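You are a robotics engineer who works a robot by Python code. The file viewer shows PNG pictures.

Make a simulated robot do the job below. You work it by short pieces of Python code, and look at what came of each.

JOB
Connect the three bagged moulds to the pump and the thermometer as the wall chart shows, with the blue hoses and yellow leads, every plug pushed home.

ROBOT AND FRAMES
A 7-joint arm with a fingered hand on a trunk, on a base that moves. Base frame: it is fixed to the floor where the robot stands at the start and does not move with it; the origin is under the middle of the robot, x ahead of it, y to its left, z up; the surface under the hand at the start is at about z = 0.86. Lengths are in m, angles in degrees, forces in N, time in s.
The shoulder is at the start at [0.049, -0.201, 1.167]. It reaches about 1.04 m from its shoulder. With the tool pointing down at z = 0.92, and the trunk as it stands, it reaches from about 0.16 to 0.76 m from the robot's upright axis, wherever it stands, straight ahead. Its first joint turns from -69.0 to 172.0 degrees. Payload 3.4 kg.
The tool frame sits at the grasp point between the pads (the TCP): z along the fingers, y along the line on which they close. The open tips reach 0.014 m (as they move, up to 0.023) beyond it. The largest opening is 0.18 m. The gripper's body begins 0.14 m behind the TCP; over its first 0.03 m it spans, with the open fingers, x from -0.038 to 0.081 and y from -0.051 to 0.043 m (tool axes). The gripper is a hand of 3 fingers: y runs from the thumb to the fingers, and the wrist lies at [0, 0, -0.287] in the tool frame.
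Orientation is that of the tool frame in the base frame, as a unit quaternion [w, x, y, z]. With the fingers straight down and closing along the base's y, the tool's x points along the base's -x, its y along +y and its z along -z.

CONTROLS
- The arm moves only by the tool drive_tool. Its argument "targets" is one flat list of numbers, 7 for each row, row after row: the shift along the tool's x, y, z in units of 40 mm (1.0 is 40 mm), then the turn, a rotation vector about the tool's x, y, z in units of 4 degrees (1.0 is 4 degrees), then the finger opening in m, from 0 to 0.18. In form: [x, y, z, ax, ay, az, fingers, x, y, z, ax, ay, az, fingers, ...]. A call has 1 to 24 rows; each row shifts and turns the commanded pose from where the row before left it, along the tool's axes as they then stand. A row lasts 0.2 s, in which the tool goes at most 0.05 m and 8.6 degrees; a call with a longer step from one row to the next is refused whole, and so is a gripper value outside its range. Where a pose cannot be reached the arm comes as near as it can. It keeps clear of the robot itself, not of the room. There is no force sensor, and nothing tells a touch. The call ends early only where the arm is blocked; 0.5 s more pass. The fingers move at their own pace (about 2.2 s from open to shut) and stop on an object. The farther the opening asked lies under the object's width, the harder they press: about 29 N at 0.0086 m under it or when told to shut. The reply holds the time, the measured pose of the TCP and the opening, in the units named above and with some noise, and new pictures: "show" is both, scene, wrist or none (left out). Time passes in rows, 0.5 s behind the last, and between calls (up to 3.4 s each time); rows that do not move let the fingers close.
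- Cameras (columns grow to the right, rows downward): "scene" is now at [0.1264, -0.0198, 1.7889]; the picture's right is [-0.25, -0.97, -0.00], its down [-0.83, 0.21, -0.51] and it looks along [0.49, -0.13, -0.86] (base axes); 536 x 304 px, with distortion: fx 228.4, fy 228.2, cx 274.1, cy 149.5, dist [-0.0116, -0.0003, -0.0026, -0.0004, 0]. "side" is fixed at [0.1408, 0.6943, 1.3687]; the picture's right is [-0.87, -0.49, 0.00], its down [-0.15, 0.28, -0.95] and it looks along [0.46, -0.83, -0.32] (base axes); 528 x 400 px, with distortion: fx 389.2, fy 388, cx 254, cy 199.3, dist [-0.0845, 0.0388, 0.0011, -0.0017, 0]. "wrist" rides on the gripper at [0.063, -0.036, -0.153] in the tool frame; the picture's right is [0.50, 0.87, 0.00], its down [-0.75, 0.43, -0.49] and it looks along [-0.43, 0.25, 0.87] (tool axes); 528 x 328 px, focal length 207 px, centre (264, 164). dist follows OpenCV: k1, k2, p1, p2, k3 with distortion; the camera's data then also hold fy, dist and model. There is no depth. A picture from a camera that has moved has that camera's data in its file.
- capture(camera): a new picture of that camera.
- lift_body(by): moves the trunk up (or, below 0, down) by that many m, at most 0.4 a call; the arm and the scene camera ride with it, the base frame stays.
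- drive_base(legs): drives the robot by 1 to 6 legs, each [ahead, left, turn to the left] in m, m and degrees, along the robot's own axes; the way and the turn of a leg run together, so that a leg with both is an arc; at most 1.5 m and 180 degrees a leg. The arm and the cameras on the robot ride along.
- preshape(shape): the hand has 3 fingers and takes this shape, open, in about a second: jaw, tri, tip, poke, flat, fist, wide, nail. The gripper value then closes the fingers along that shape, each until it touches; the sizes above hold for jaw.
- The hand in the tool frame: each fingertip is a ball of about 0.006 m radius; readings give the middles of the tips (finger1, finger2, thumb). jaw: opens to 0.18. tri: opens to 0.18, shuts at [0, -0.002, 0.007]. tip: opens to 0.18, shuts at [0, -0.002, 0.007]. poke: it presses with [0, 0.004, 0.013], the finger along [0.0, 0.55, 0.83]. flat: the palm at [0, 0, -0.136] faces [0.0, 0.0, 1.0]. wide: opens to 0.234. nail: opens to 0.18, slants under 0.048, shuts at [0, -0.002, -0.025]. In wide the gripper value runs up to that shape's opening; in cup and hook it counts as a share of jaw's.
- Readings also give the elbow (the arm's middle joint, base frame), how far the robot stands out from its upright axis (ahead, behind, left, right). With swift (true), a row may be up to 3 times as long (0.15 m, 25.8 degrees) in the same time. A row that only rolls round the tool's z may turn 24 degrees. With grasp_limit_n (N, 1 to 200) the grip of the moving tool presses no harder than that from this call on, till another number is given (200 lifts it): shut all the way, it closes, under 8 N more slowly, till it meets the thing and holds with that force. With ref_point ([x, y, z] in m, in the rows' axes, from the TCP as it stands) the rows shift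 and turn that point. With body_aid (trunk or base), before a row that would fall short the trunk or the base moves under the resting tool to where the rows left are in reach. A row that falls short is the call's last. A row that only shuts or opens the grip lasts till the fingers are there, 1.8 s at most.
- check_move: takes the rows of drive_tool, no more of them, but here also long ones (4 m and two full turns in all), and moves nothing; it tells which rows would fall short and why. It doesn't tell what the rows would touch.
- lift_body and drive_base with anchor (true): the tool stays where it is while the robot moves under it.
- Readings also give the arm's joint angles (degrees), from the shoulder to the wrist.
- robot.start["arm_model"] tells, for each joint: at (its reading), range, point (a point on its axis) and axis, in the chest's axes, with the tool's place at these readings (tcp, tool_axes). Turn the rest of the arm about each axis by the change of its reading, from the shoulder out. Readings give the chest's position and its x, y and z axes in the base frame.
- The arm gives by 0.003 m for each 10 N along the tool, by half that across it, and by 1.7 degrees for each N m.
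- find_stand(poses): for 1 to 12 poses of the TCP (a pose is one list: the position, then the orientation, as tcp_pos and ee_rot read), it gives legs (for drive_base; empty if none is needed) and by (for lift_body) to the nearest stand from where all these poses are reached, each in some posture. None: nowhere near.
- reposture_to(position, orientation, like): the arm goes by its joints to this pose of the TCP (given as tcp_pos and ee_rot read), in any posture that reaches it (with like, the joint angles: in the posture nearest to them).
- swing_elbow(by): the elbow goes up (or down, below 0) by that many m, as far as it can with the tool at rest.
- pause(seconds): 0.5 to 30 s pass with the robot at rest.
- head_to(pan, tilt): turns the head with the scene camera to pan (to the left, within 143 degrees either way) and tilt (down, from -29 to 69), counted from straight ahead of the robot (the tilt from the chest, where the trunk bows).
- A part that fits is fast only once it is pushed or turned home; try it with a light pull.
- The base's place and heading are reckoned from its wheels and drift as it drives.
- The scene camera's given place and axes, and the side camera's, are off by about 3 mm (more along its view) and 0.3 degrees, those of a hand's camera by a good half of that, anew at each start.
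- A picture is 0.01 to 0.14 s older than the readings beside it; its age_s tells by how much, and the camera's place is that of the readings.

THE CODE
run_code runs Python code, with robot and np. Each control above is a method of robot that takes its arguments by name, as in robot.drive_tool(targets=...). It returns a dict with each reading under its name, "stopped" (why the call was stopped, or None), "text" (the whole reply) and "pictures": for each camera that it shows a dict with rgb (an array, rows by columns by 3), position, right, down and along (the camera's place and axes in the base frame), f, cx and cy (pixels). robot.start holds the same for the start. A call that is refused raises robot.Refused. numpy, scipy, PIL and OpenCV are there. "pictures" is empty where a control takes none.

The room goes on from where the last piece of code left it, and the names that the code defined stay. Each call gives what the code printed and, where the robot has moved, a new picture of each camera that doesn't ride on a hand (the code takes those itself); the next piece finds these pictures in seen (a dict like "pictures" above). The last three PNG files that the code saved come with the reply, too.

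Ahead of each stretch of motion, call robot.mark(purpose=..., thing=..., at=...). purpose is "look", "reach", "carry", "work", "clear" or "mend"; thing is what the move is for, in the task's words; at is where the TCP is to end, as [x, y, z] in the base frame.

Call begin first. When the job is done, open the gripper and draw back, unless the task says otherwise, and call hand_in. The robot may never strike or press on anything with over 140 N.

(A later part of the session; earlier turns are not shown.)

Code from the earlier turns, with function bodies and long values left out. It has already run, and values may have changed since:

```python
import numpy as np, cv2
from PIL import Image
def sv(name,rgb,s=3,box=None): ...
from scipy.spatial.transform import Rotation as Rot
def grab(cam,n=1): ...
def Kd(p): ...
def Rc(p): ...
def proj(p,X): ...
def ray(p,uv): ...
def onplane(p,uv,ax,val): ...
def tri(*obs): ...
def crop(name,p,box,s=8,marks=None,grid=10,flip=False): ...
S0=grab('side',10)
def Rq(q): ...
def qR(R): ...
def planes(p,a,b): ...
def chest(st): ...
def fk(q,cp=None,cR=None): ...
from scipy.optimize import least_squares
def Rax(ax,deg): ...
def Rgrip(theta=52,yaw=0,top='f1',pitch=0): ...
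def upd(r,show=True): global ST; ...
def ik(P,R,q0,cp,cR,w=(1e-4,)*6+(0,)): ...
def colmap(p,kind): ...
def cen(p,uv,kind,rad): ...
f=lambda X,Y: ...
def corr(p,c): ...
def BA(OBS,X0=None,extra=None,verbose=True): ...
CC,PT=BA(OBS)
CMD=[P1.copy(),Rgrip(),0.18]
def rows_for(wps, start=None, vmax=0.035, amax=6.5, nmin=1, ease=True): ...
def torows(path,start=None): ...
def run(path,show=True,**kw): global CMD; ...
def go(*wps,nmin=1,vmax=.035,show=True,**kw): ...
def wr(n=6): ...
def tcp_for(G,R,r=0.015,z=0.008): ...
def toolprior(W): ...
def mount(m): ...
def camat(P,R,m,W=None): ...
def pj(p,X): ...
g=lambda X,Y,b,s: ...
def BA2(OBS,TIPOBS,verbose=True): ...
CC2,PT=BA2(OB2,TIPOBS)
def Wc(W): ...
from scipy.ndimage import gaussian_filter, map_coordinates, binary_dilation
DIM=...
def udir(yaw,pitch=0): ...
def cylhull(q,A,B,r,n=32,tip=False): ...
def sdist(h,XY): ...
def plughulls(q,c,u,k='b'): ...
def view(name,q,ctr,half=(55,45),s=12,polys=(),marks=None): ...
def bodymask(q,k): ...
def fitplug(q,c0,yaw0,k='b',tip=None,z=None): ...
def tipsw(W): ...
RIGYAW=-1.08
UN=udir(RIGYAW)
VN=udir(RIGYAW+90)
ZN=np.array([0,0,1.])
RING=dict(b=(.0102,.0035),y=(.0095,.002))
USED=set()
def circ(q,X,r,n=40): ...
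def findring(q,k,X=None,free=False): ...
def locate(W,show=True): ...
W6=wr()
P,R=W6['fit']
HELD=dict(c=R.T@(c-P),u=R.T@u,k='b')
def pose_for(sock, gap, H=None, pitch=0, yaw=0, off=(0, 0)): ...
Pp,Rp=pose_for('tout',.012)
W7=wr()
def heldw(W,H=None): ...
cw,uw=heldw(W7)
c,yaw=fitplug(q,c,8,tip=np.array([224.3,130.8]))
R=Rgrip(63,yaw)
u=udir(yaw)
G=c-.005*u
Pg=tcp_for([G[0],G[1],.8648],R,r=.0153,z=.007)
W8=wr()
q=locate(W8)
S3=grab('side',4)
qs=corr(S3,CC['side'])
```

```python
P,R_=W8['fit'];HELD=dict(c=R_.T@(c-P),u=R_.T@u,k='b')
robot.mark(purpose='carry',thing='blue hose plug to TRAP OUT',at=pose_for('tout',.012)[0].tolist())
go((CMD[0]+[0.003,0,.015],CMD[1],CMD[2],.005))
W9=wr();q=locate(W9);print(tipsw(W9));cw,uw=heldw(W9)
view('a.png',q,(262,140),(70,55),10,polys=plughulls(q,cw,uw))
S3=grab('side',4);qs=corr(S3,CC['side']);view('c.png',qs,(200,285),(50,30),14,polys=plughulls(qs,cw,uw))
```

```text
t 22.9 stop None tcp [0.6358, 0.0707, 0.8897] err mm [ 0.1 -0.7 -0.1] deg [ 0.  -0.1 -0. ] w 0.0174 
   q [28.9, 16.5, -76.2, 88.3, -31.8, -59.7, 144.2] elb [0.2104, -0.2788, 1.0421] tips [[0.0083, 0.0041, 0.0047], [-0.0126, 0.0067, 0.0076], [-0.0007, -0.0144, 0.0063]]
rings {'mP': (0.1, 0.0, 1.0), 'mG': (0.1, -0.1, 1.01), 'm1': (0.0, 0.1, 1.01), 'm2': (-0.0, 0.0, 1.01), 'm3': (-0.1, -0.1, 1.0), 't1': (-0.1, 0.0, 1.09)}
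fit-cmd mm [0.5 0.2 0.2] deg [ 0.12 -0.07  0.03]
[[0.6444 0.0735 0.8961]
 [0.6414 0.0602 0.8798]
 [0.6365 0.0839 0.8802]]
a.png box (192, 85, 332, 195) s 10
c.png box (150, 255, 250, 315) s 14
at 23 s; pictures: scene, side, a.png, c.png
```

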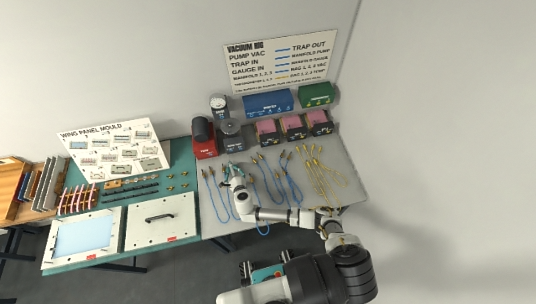

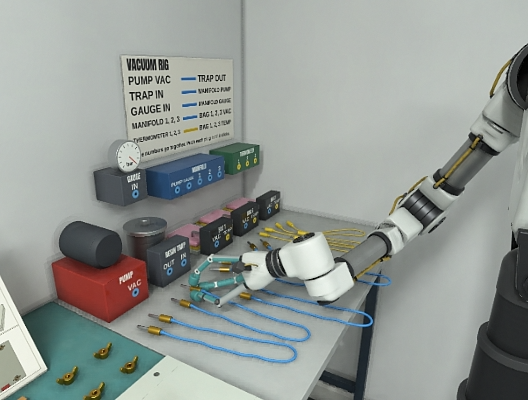

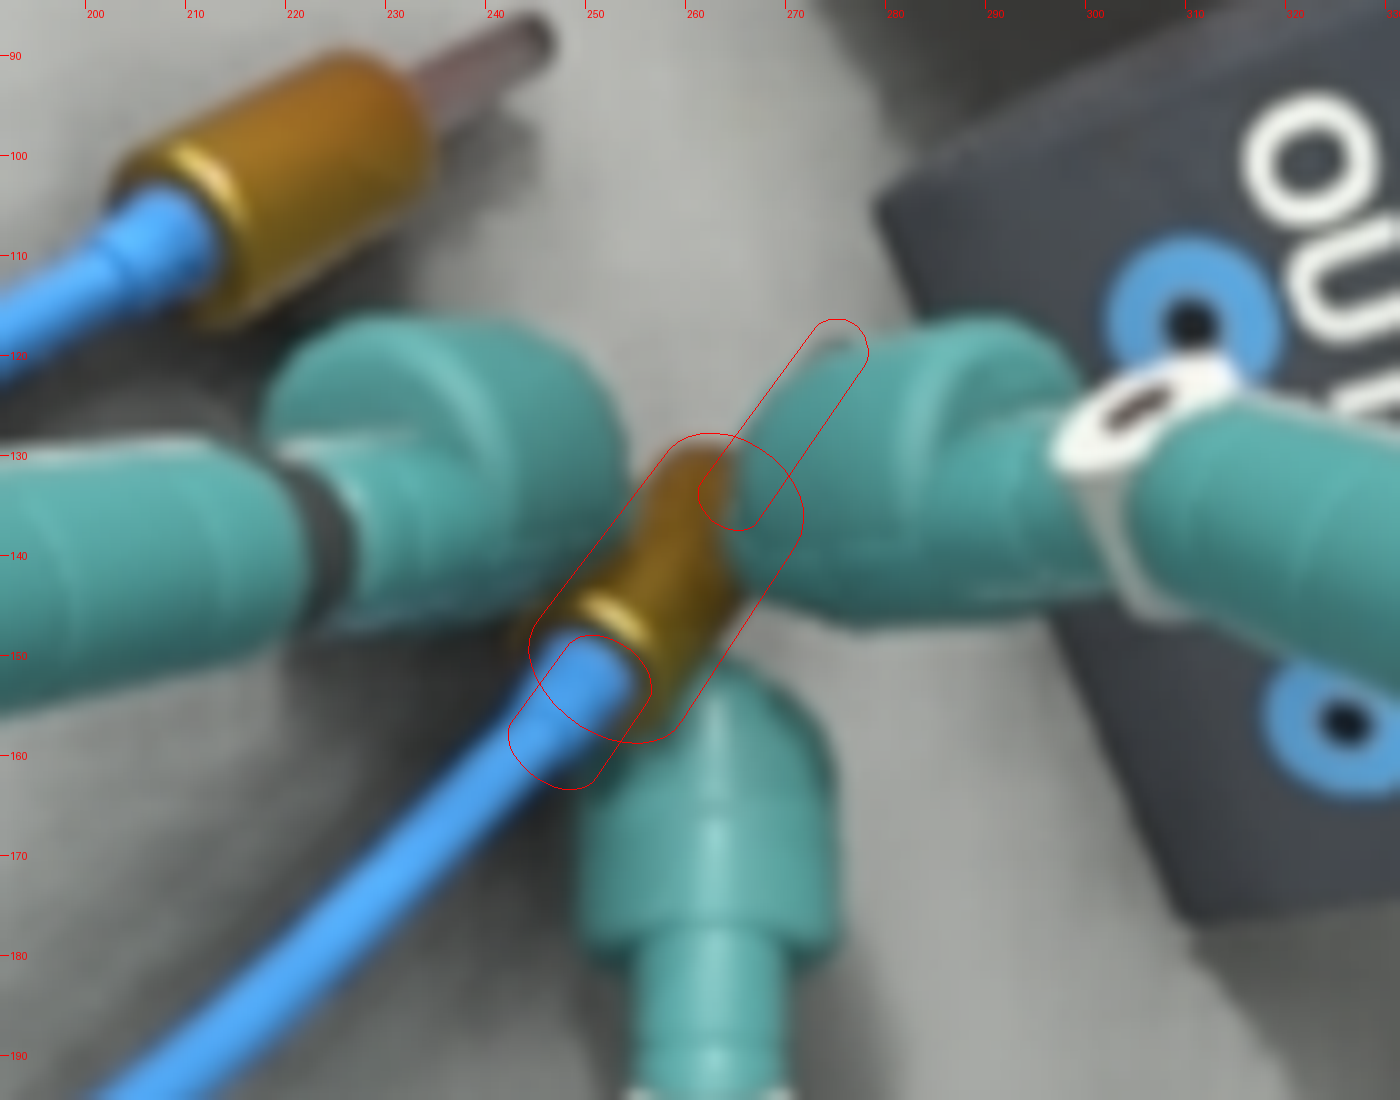

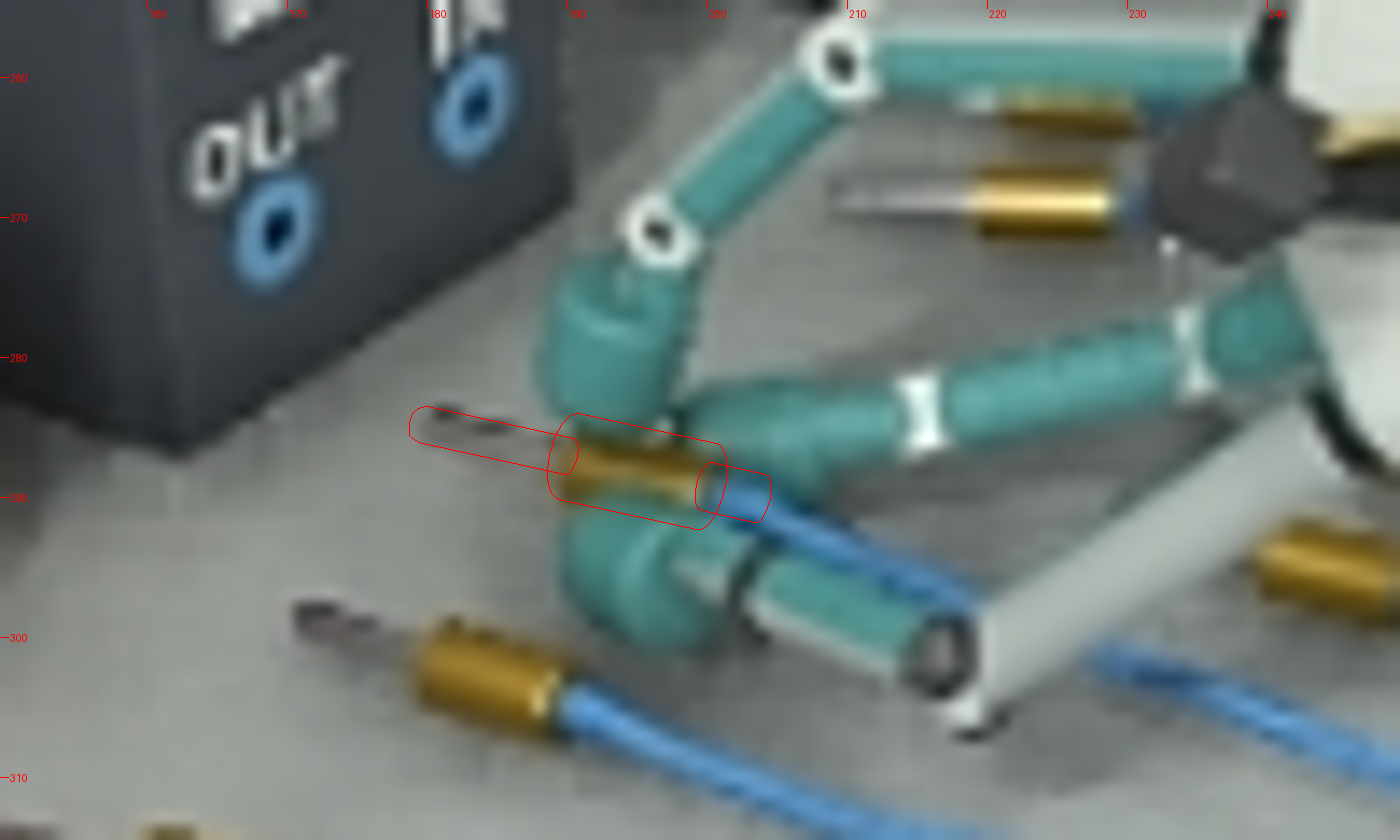

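```python
DIM['b'].update(BL=.0085,BR=.0041,BR2=.0033);DIM['y'].update(BR2=.003)
def conehull(q,A,B,r1,r2,n=32):
    from scipy.spatial import ConvexHull
    u=(B-A)/np.linalg.norm(B-A);v=np.cross([0,0,1.],u);v/=np.linalg.norm(v);w=np.cross(u,v);t=np.linspace(0,2*np.pi,n,endpoint=False);c=np.outer(np.cos(t),v)+np.outer(np.sin(t),w)
    uv=pj(q,np.r_[A+c*r1,B+c*r2]);return uv[ConvexHull(uv).vertices]
def plughulls(q,c,u,k='b'):
    D=DIM[k];return [cylhull(q,c-u*D['L']/2,c+u*D['L']/2,D['R']),cylhull(q,c+u*D['L']/2,c+u*(D['L']/2+D['PL']),D['PR'],tip=True),conehull(q,c-u*(D['L']/2+D['BL']),c-u*D['L']/2,D['BR2'],D['BR'])]
def masks(q,k):
    I=q['f32'];R,G,B=I[...,0],I[...,1],I[...,2];mx=I.max(2)+20
    body=np.clip(((np.minimum(R-B,(G-B)*1.6))/mx-.06)/.26,0,1)
    blue=np.clip(((B-G)/mx-.02)/.18,0,1)*np.clip(((B-R)/mx-.08)/.2,0,1)
    teal=((G-R)/mx>.10)&((B-G)/mx<.05)&((B-R)/mx>.06)
    teal=cv2.morphologyEx(teal.astype(np.uint8),cv2.MORPH_OPEN,np.ones((3,3),np.uint8))>0
    return body,blue,binary_dilation(teal,iterations=2)
sg=lambda d,s=.6:1/(1+np.exp(np.clip(d/s,-30,30)))
def tipof(c,u,k): return c+u*(DIM[k]['L']/2+DIM[k]['PL'])
def fitheld(W,H=None,tipw=None,S=None,tips=None,show=True,pri=(.003,6)):
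    H=H or HELD;k=H['k'];D=DIM[k];q=Wc(W);c0,u0=heldw(W,H);body,blue,occ=masks(q,k)
    v0=np.cross(ZN,u0);v0/=np.linalg.norm(v0);w0=np.cross(u0,v0);ft=tipsw(W)
    def pose(x):
        u=u0+v0*x[3]+w0*x[4];return c0+x[0]*u0+x[1]*v0+x[2]*w0,u/np.linalg.norm(u)
    Y,X=np.mgrid[90:190,220:310];XY0=np.c_[X.ravel(),Y.ravel()].astype(float);x=np.zeros(5)
    for it in range(3):
        c,u=pose(x);hs=plughulls(q,c,u,k);sel=(np.minimum(sdist(hs[0],XY0),sdist(hs[2],XY0))<(5,3,3)[it])&~occ[Y,X].ravel()
        e=pj(q,[c-u*(D['L']/2+D['BL']*.8),c]);dn=(e[1]-e[0])/np.linalg.norm(e[1]-e[0]);sel&=((XY0-e[0])@dn>0)
        XY=XY0[sel];mb=body[Y,X].ravel()[sel];ml=blue[Y,X].ravel()[sel];s_=(1.,.7,.6)[it]
        def f(x):
            c,u=pose(x);hs=plughulls(q,c,u,k);a=sg(sdist(hs[0],XY),s_);b=sg(sdist(hs[2],XY),s_)
            r=[(a*(1-b)-mb)*1.5,(b-ml)*1.5] if k=='b' else [(np.maximum(a,b)-mb)*2]
            r+=[x[:3]/pri[0],x[3:]/np.radians(pri[1])]
            d=ft-c;d=np.linalg.norm(d-np.outer(d@u,u),axis=1);r.append([(d[1]-d[2])/.0007]);f.d=d
            if tipw is not None: r.append((pj(q,c+u*(D['L']/2+D['PL']-D['PR']*.7))[0]-tipw)/.3)
            if tips is not None: r.append((pj(S,c+u*(D['L']/2+D['PL']-D['PR']*.7))[0]-tips)/.35)
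            return np.concatenate(r)
        s=least_squares(f,x,x_scale=[.001]*3+[.02]*2);x=s.x
    f(x);c,u=pose(x);P,R=W['fit'];Hn=dict(c=R.T@(c-P),u=R.T@u,k=k)
    if show: print('held dx mm',(x[:3]*1000).round(1),'yaw,pitch',np.degrees(x[3:]).round(1),'tipdist',(f.d*1000).round(1),'tool c',(Hn['c']*1000).round(1),'u',Hn['u'].round(3))
    return Hn
HELD=fitheld(W9);cw,uw=heldw(W9)
view('a.png',q,(262,140),(40,35),16,polys=plughulls(q,cw,uw))
Pp,Rp=pose_for('tout',.008)
go((Pp,Rp,CMD[2],.012))
def look(sock,name=('b.png','c.png'),refit=True,**kw):
    global HELD,WL,SL
    WL=wr(8);q=locate(WL);SL=corr(grab('side',8),CC['side'])
    if refit: HELD=fitheld(WL,**kw)
    show(sock,name)
def rel(sock):
    cw,uw=heldw(WL);d=tipof(cw,uw,HELD['k'])-PT[sock]
    print('tip-socket mm: along %.1f left %.1f up %.1f | yaw %.1f pitch %.1f'%(d@UN*1e3,d@VN*1e3,d[2]*1e3,np.degrees(np.arctan2(uw@VN,uw@UN)),np.degrees(np.arcsin(uw[2]))));return d
def show(sock,name=('b.png','c.png')):
    q=Wc(WL);cw,uw=heldw(WL);k=HELD['k'];ro=RING[k][0];rel(sock)
    view(name[0],q,(268,133),(40,35),14,polys=plughulls(q,cw,uw,k)+[circ(q,PT[sock],ro)])
    view(name[1],SL,pj(SL,PT[sock])[0]+[10,0],(28,18),20,polys=plughulls(SL,cw,uw,k)[:2]+[circ(SL,PT[sock],ro)])
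look('tout')
```

```text
held dx mm [-1.1  0.7 -0.5] yaw,pitch [-3.9 -1.1] tipdist [14.7 12.2 12.1] tool c [-4.  -2.  10.1] u [0.34  0.277 0.899]
a.png box (222, 105, 302, 175) s 16
t 24.6 stop None tcp [0.6768, 0.0572, 0.904] err mm [-0.8  0.1  0.5] deg [-0.2 -0.   0.2] w 0.016 
   q [31.5, 13.3, -74.0, 82.9, -31.3, -61.6, 145.4] elb [0.2263, -0.2585, 1.0458] tips [[0.0083, 0.0041, 0.0047], [-0.0113, 0.0081, 0.0067], [0.0, -0.0129, 0.0064]]
rings {'mP': (0.1, 0.1, 1.0), 'mG': (0.2, -0.1, 1.01), 'm1': (0.1, -0.0, 1.01), 'm2': (0.0, -0.1, 1.01), 'm3': (-0.1, -0.1, 1.0), 't1': (-0.0, -0.1, 1.09), 't2': (-0.1, 0.1, 1.09), 'b1v': (-0.2, 0.0, 1.02), 'b1t': (-0.1, 0.1, 1.1), 'tin': (-0.0, 0.0, 1.01)}
fit-cmd mm [-0.3  0.8  0.1] deg [ 0.01 -0.03  0.3 ]
held dx mm [ 1.  -0.4  1.4] yaw,pitch [3.4 5.6] tipdist [13.3 12.  11.9] tool c [-2.8 -0.8 10.4] u [0.444 0.269 0.855]
tip-socket mm: along -7.6 left 3.2 up 5.7 | yaw 3.7 pitch 5.6
b.png box (228, 98, 308, 168) s 14
c.png box (151, 252, 207, 288) s 20
at 25 s; pictures: scene, side, a.png, b.png, c.png
```

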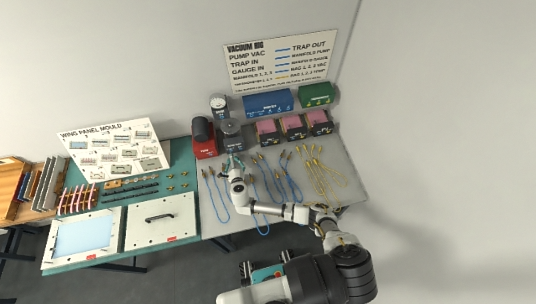

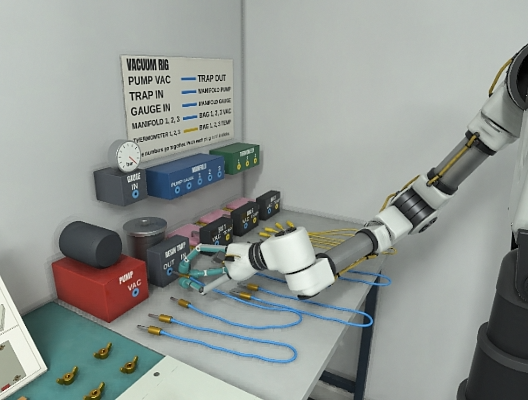

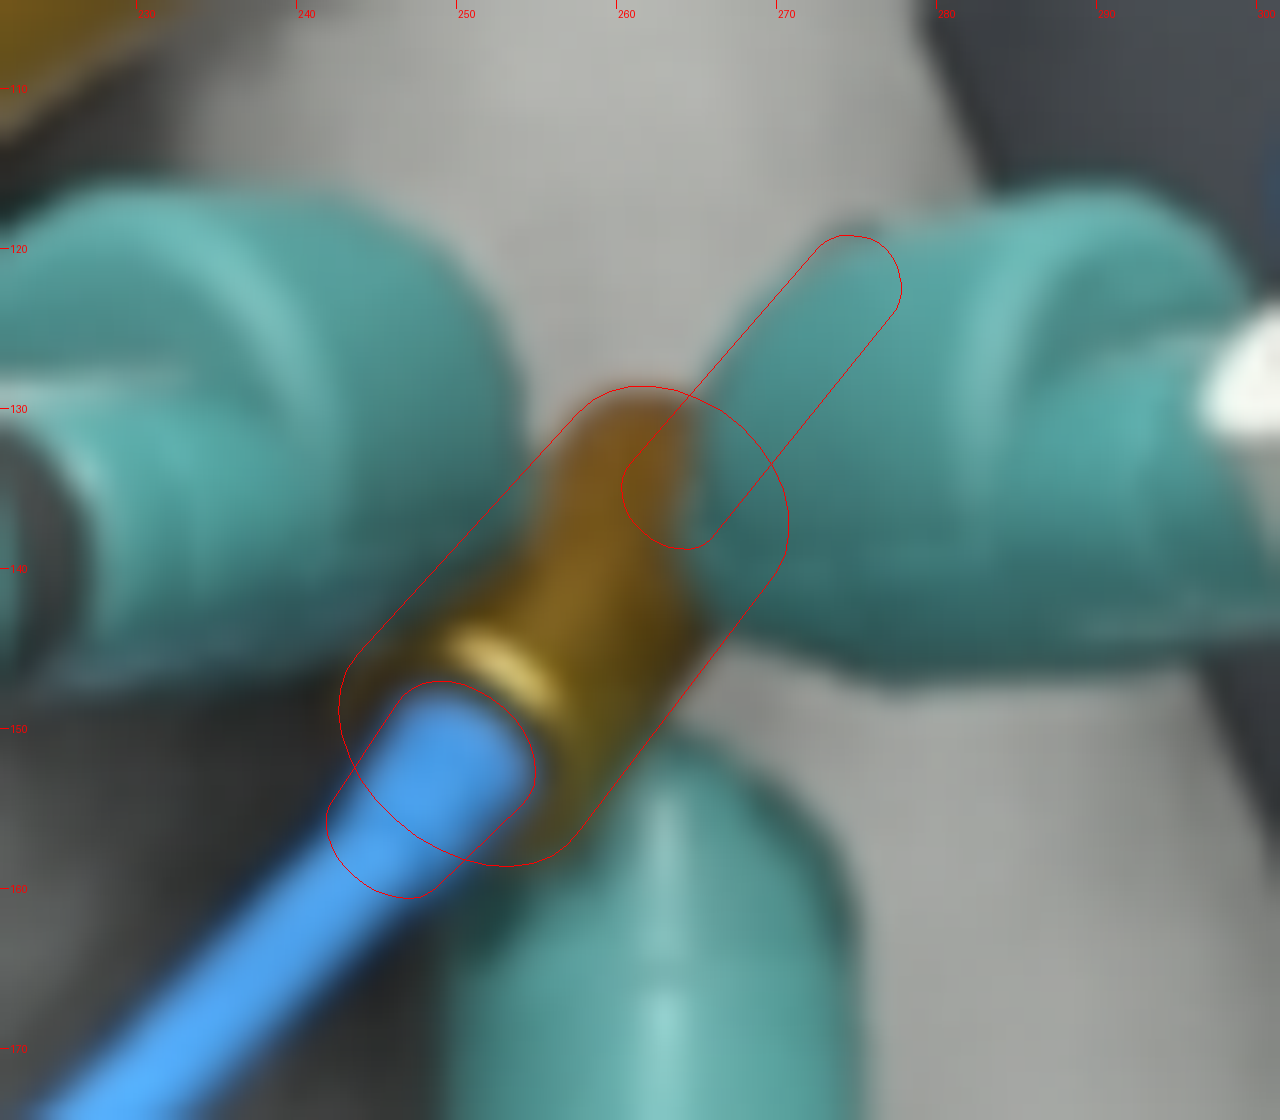

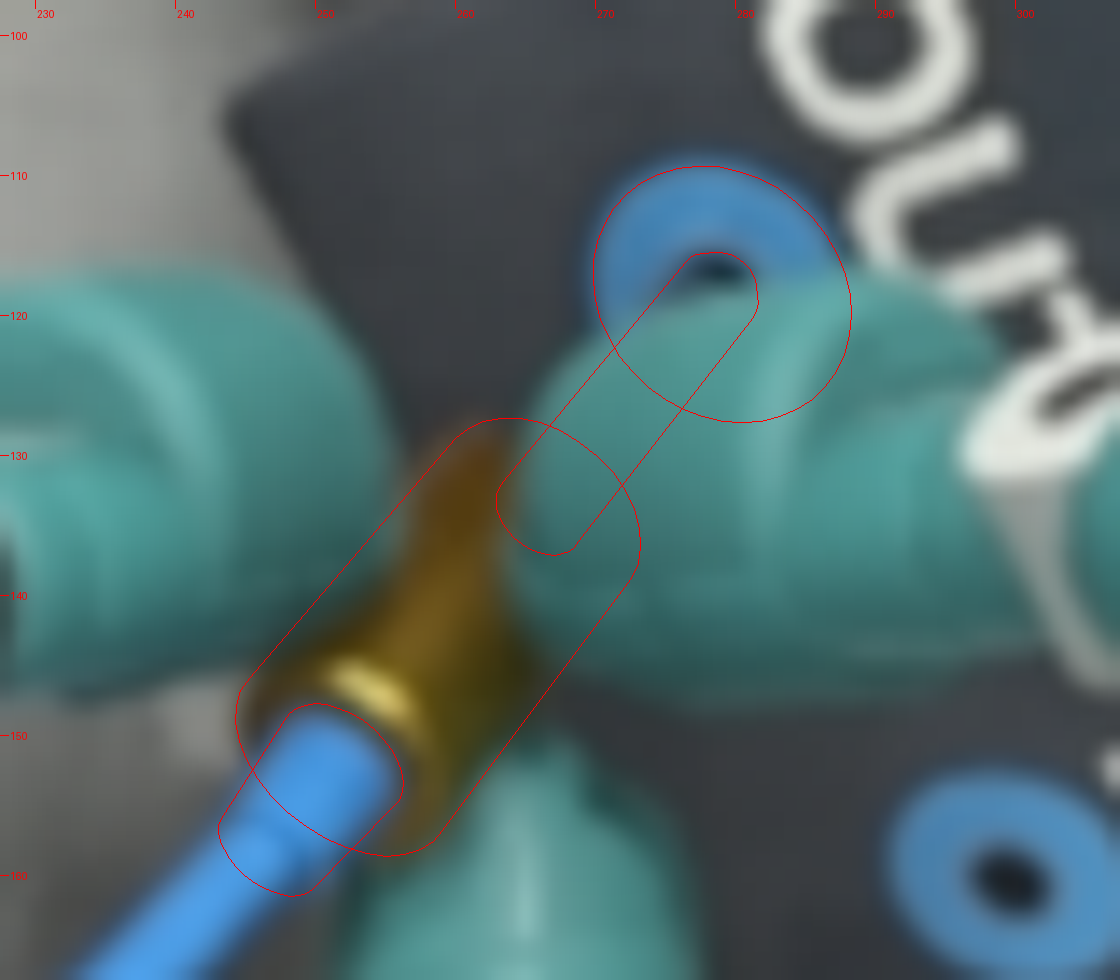

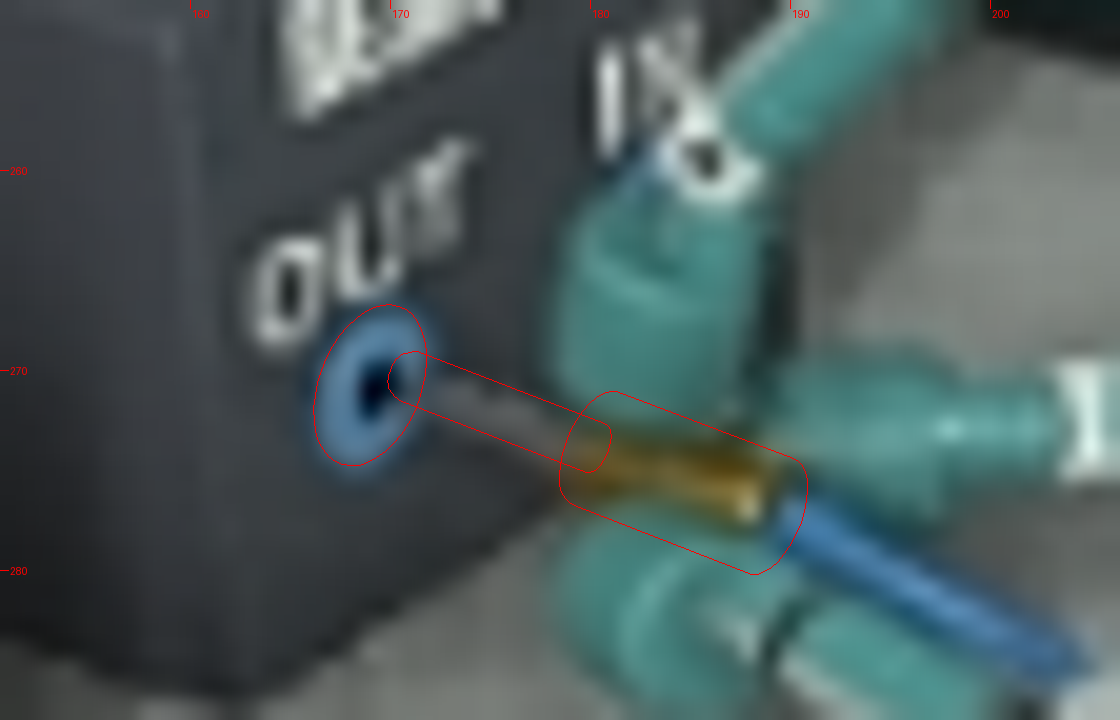

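```python
def enh(p,lo_=0,hi_=160,gam=.8):
    q=dict(p);q['rgb']=(np.clip((p['f32']-lo_)/(hi_-lo_),0,1)**gam*255).astype(np.uint8);return q
SL=corr(grab('side',24),CC['side'])
d=SL['f32']-S0['f32']*np.median(SL['f32'][240:255,150:165])/np.median(S0['f32'][240:255,150:165])
a=crop('t.png',enh(SL,20,170),(160,260,196,284),22,grid=5);b=crop('t.png',np.clip(128+d*2.5,0,255).astype(np.uint8),(160,260,196,284),22,grid=5)
im=Image.new('RGB',(a.width*2,a.height));im.paste(a,(0,0));im.paste(b,(a.width,0));im.save('a.png')
a=crop('t.png',enh(WL),(255,105,295,135),20,grid=5);b=crop('t.png',enh(W9,40,200),(255,105,295,135),20,grid=5)
im=Image.new('RGB',(a.width*2,a.height));im.paste(a,(0,0));im.paste(b,(a.width,0));im.save('b.png')
C3=grab('scene',16);qc=corr(C3,CC['scene']);cw,uw=heldw(WL)
view('c.png',enh(qc,0,220),pj(qc,PT['tout'])[0]+[0,5],(16,16),26,polys=plughulls(qc,cw,uw)[:2])
print(pj(SL,PT['tout']),pj(Wc(WL),PT['tout']))
```

```text
c.png box (214, 138, 246, 170) s 26
[[169.0364 270.7619]] [[278.9318 118.7637]]
at 25 s; pictures: t.png, b.png, c.png
```

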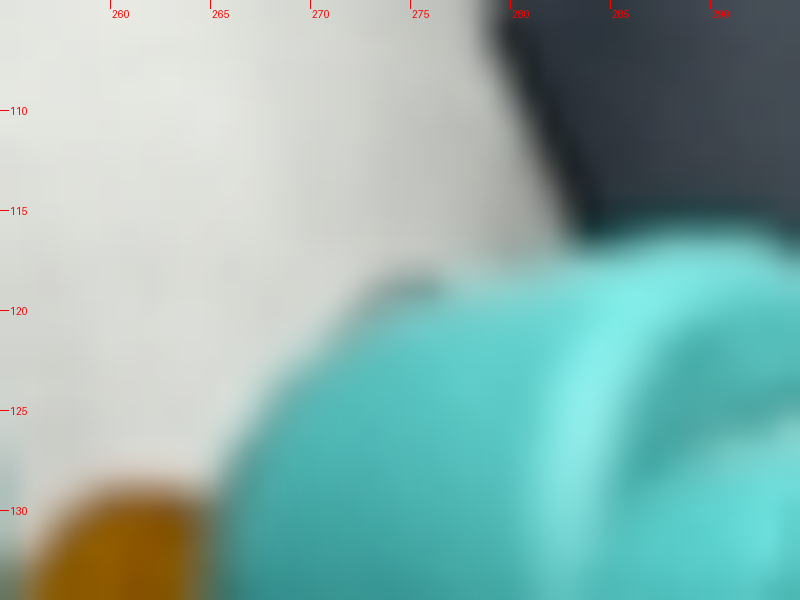

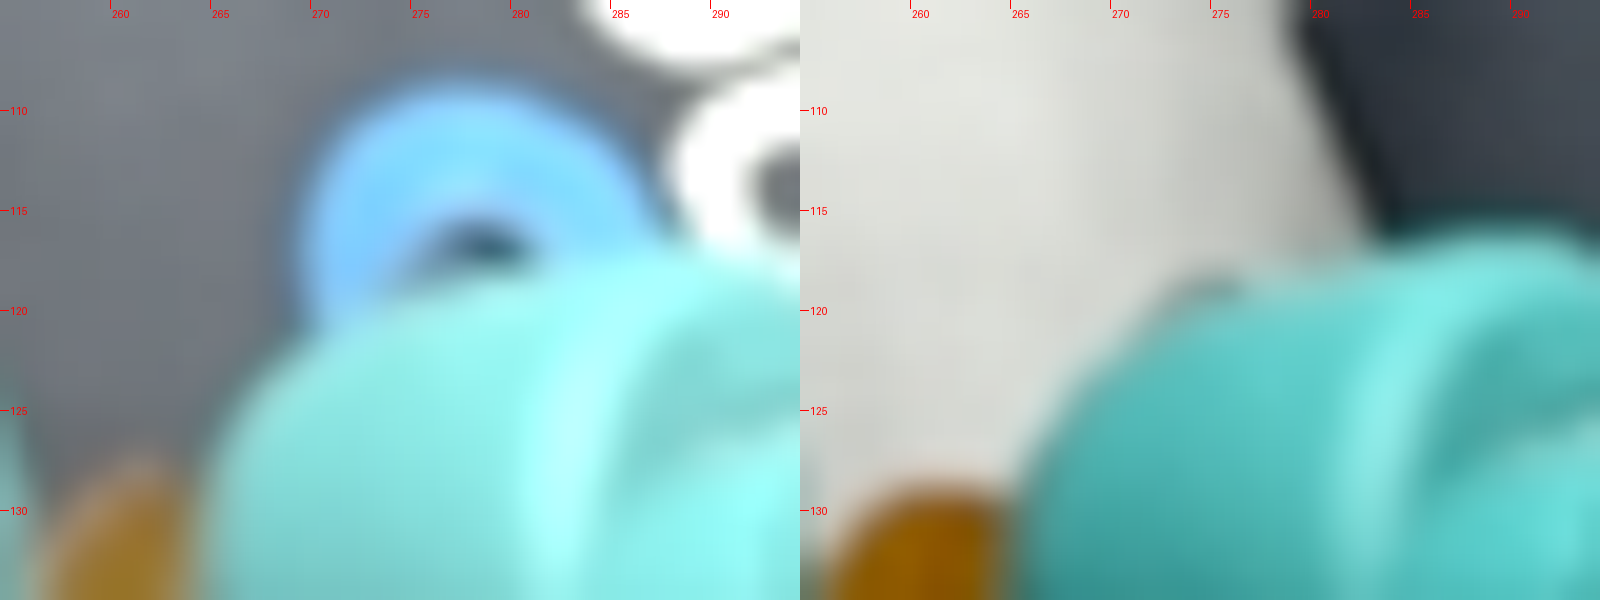

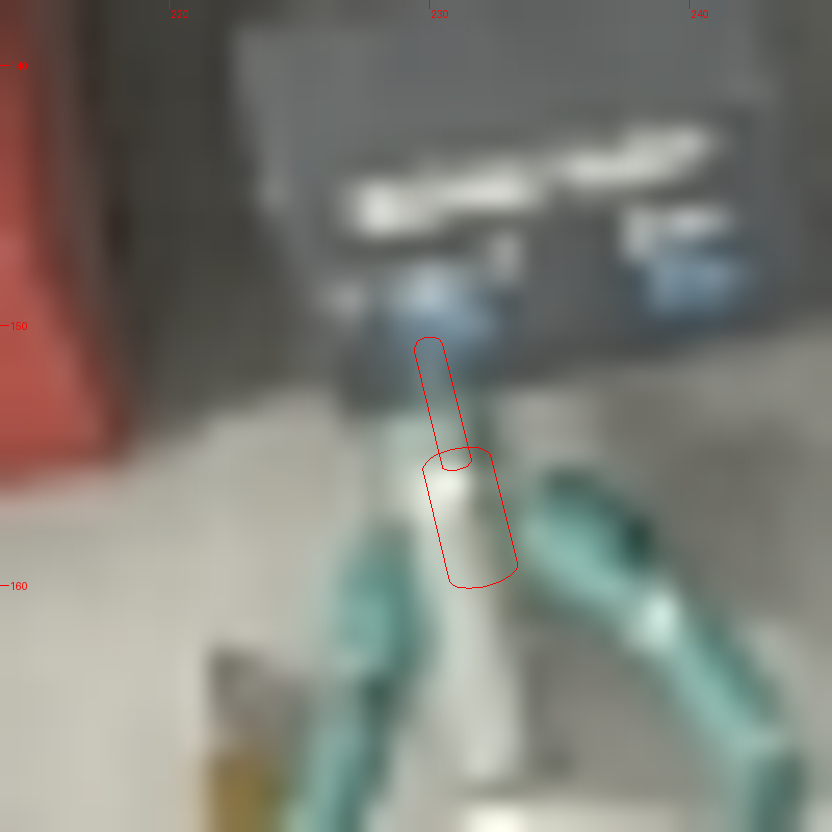

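View /workdir/runs/start0/a.png

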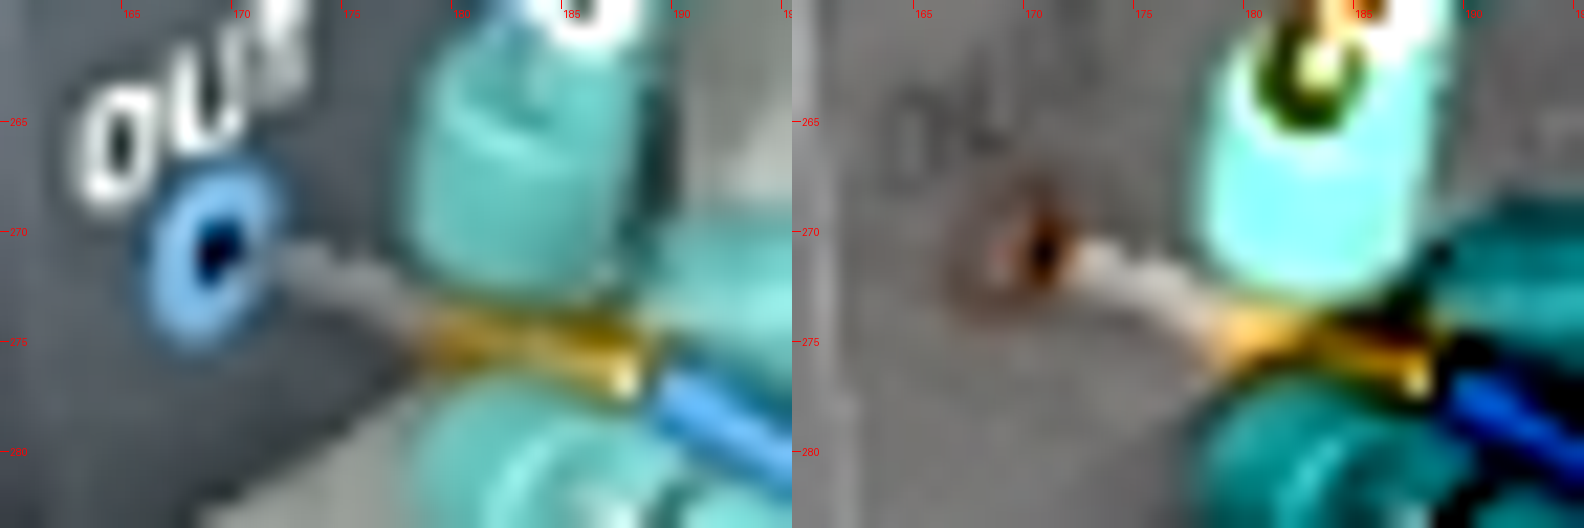

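```python
HELD=fitheld(WL,tipw=np.array([276.2,119.8]),S=SL,tips=np.array([171.2,270.9]));show('tout')
cw,uw=heldw(WL);t=cw+uw*(.043-.0022);print(pj(Wc(WL),t),pj(SL,t),tri((Wc(WL),(276.2,119.8)),(SL,(171.2,270.9)))[0]-PT['tout'])
```

```text
held dx mm [-0.3 -0.  -0.6] yaw,pitch [-0.5 -3.1] tipdist [14.  12.  11.9] tool c [-3.4 -1.1 10.4] u [0.399 0.252 0.882]
tip-socket mm: along -7.6 left 2.8 up 2.7 | yaw 3.3 pitch 2.4
b.png box (228, 98, 308, 168) s 14
c.png box (151, 252, 207, 288) s 20
[[276.3704 119.7935]] [[171.2469 271.3063]] [-0.0099  0.0029  0.0032]
at 25 s; pictures: b.png, c.png
```

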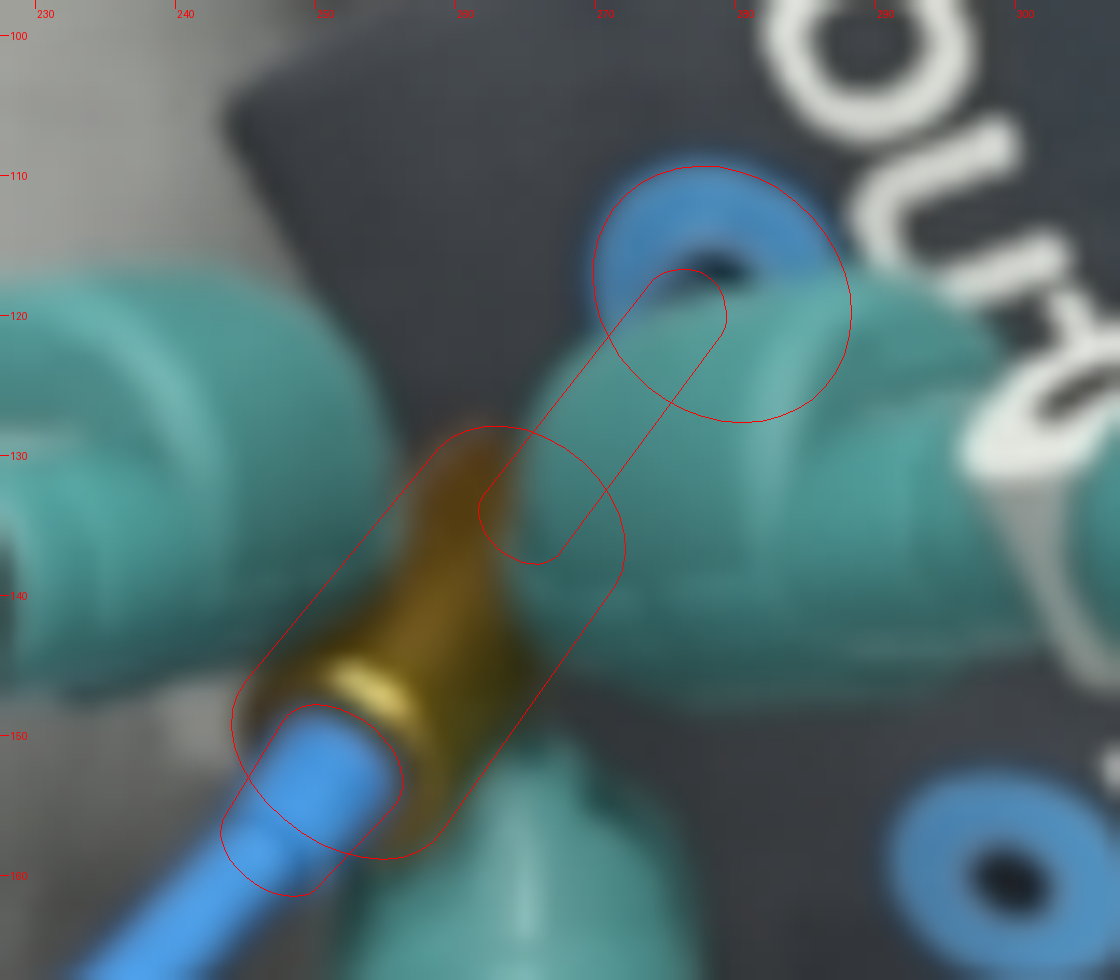

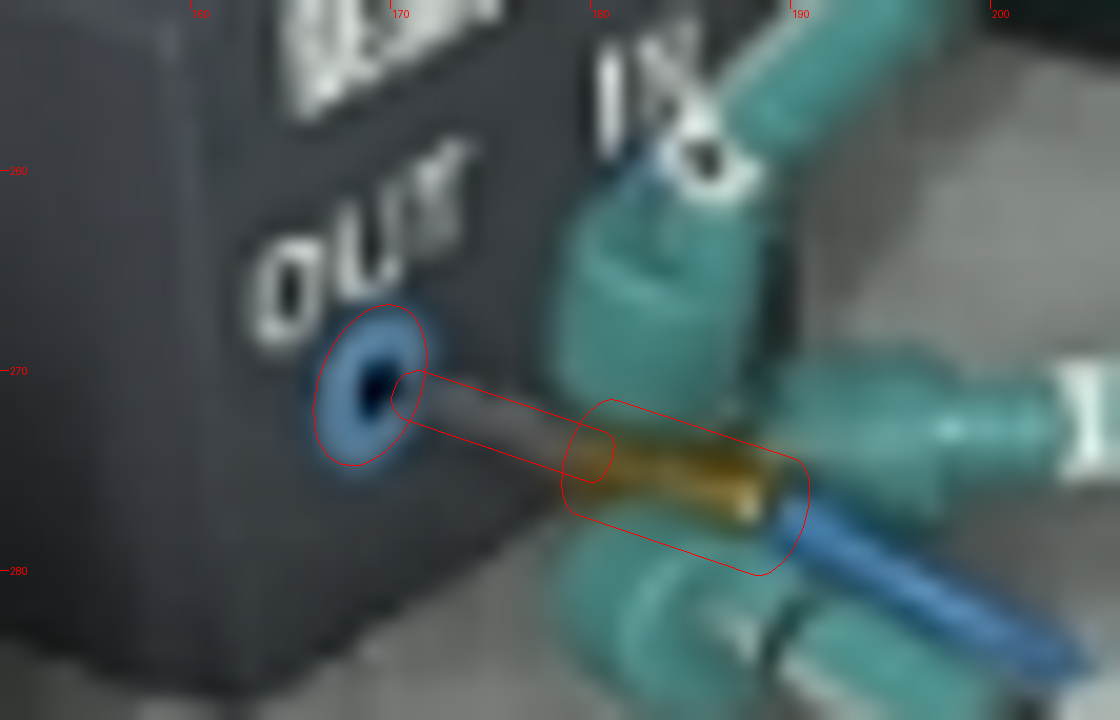

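```python
def ins(sock,gaps,w=None,off=(0,0),v=.005,**kw):
    w=CMD[2] if w is None else w
    return go(*[(*pose_for(sock,g_,off=off),w,v) for g_ in gaps],**kw)
robot.mark(purpose='work',thing='blue hose plug into TRAP OUT',at=pose_for('tout',-.03)[0].tolist())
ins('tout',[.004,-.012],off=(-.0006,0),v=.004)
USED.add('tout')
look('tout',pri=(.003,2))
```

```text
t 26.5 stop None tcp [0.6966, 0.0581, 0.9025] err mm [-0.5  1.1 -0.5] deg [0.  0.2 0.1] w 0.0154 
   q [33.6, 10.3, -72.8, 79.4, -27.0, -63.7, 144.1] elb [0.2426, -0.2385, 1.0553] tips [[0.0067, 0.004, 0.0052], [-0.0113, 0.0081, 0.0067], [0.0, -0.0129, 0.0064]]
rings {'mP': (0.1, 0.2, 1.0), 'mG': (0.2, 0.0, 1.01), 'm1': (0.1, -0.1, 1.01), 'm2': (0.0, -0.1, 1.01), 'm3': (-0.1, -0.1, 0.99), 't1': (-0.1, -0.1, 1.08), 't2': (-0.1, 0.1, 1.08), 'b1v': (-0.2, -0.0, 1.01), 'tin': (0.0, 0.0, 1.0)}
fit-cmd mm [-0.4  0.7  0.3] deg [0.12 0.13 0.07]
held dx mm [-1.1 -0.1  0.2] yaw,pitch [-0.5  0.8] tipdist [12.2 12.  11.9] tool c [-3.7 -1.2  9.4] u [0.404 0.266 0.875]
tip-socket mm: along 10.4 left -0.3 up 0.9 | yaw -0.5 pitch 0.7
b.png box (228, 98, 308, 168) s 14
c.png box (151, 252, 207, 288) s 20
at 27 s; pictures: scene, side, b.png, c.png
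```

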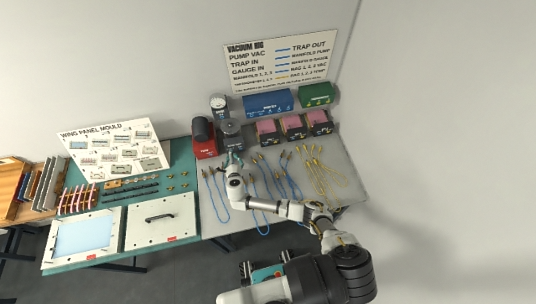

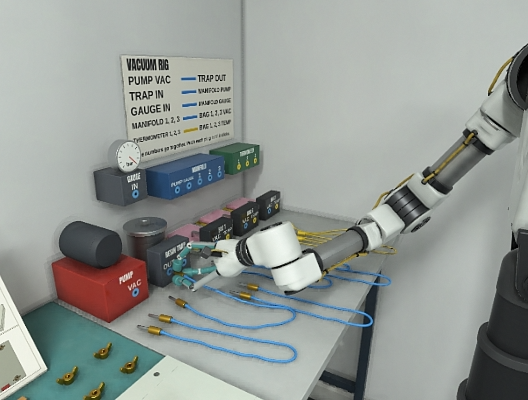

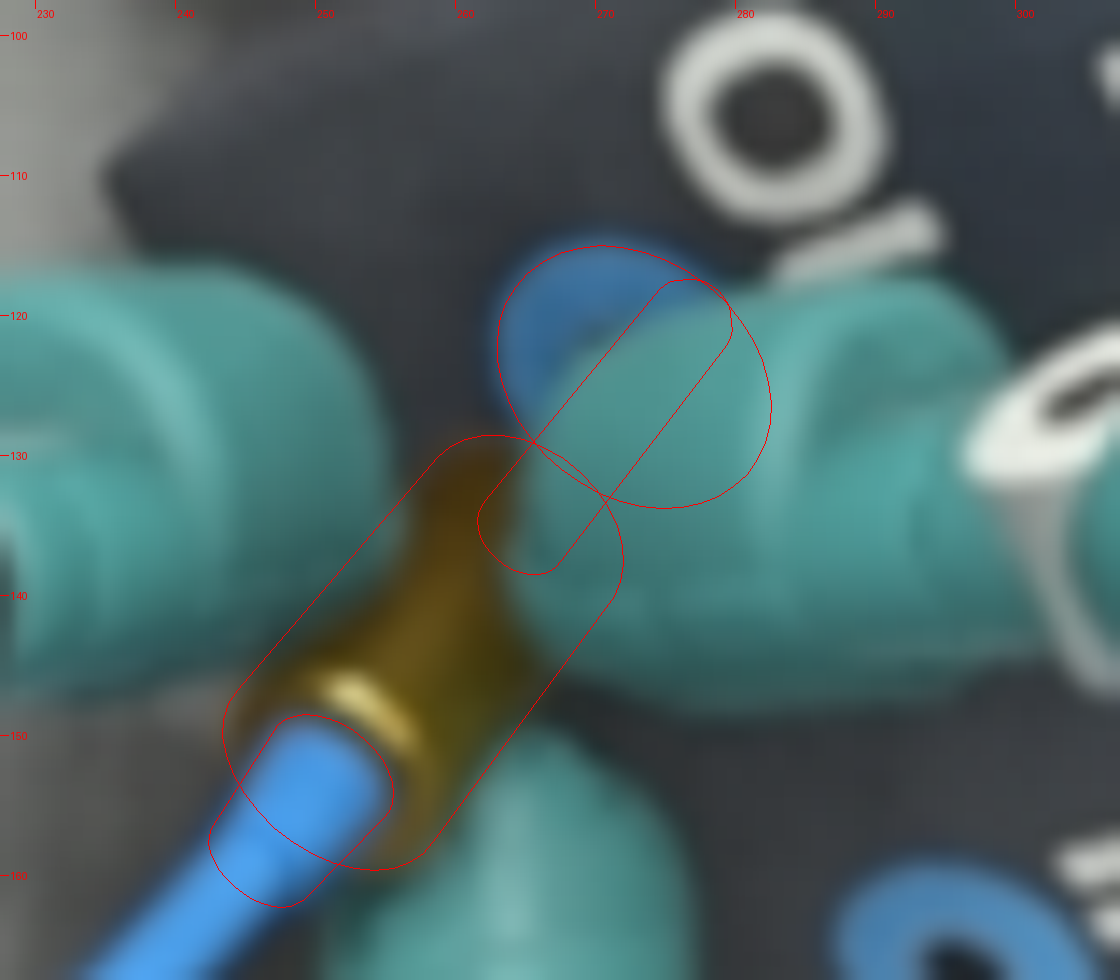

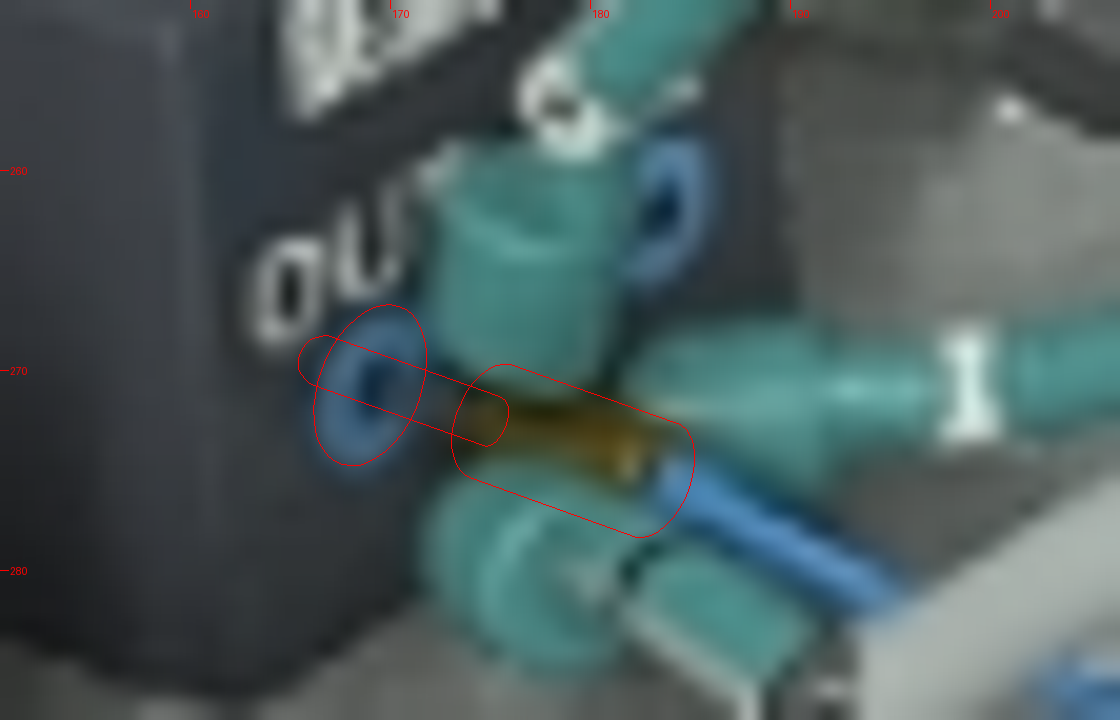

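```python
go((CMD[0]+UN*.0226,CMD[1],CMD[2],.005))
look('tout',pri=(.004,2))
```

```text
t 28.4 stop None tcp [0.7206, 0.0577, 0.9022] err mm [ 0.9  1.1 -0.8] deg [0.  0.2 0.1] w 0.0139 
   q [35.3, 8.8, -71.9, 75.1, -26.2, -60.8, 144.0] elb [0.2492, -0.2329, 1.0606] tips [[0.0067, 0.004, 0.0052], [-0.0092, 0.007, 0.0055], [-0.0001, -0.0109, 0.0063]]
rings {'mP': (0.1, 0.3, 1.0), 'mG': (0.1, 0.1, 1.01), 'm1': (0.0, -0.1, 1.02), 'm2': (0.0, -0.1, 1.01), 'm3': (-0.1, -0.1, 1.0), 't1': (-0.0, -0.0, 1.08), 'b1v': (-0.0, -0.1, 1.01), 'b1t': (-0.2, 0.0, 1.08), 'tin': (-0.1, -0.1, 1.0)}
fit-cmd mm [ 0.4  1.5 -0.9] deg [0.14 0.1  0.11]
held dx mm [-22.1  -0.4   0.6] yaw,pitch [ 1.3 -0.2] tipdist [11.7 10.  10.1] tool c [-12.4  -6.5 -10.3] u [0.413 0.245 0.877]
tip-socket mm: along 11.7 left 1.3 up -0.1 | yaw 0.8 pitch 0.5
b.png box (228, 98, 308, 168) s 14
c.png box (151, 252, 207, 288) s 20
at 28 s; pictures: scene, side, b.png, c.png
```

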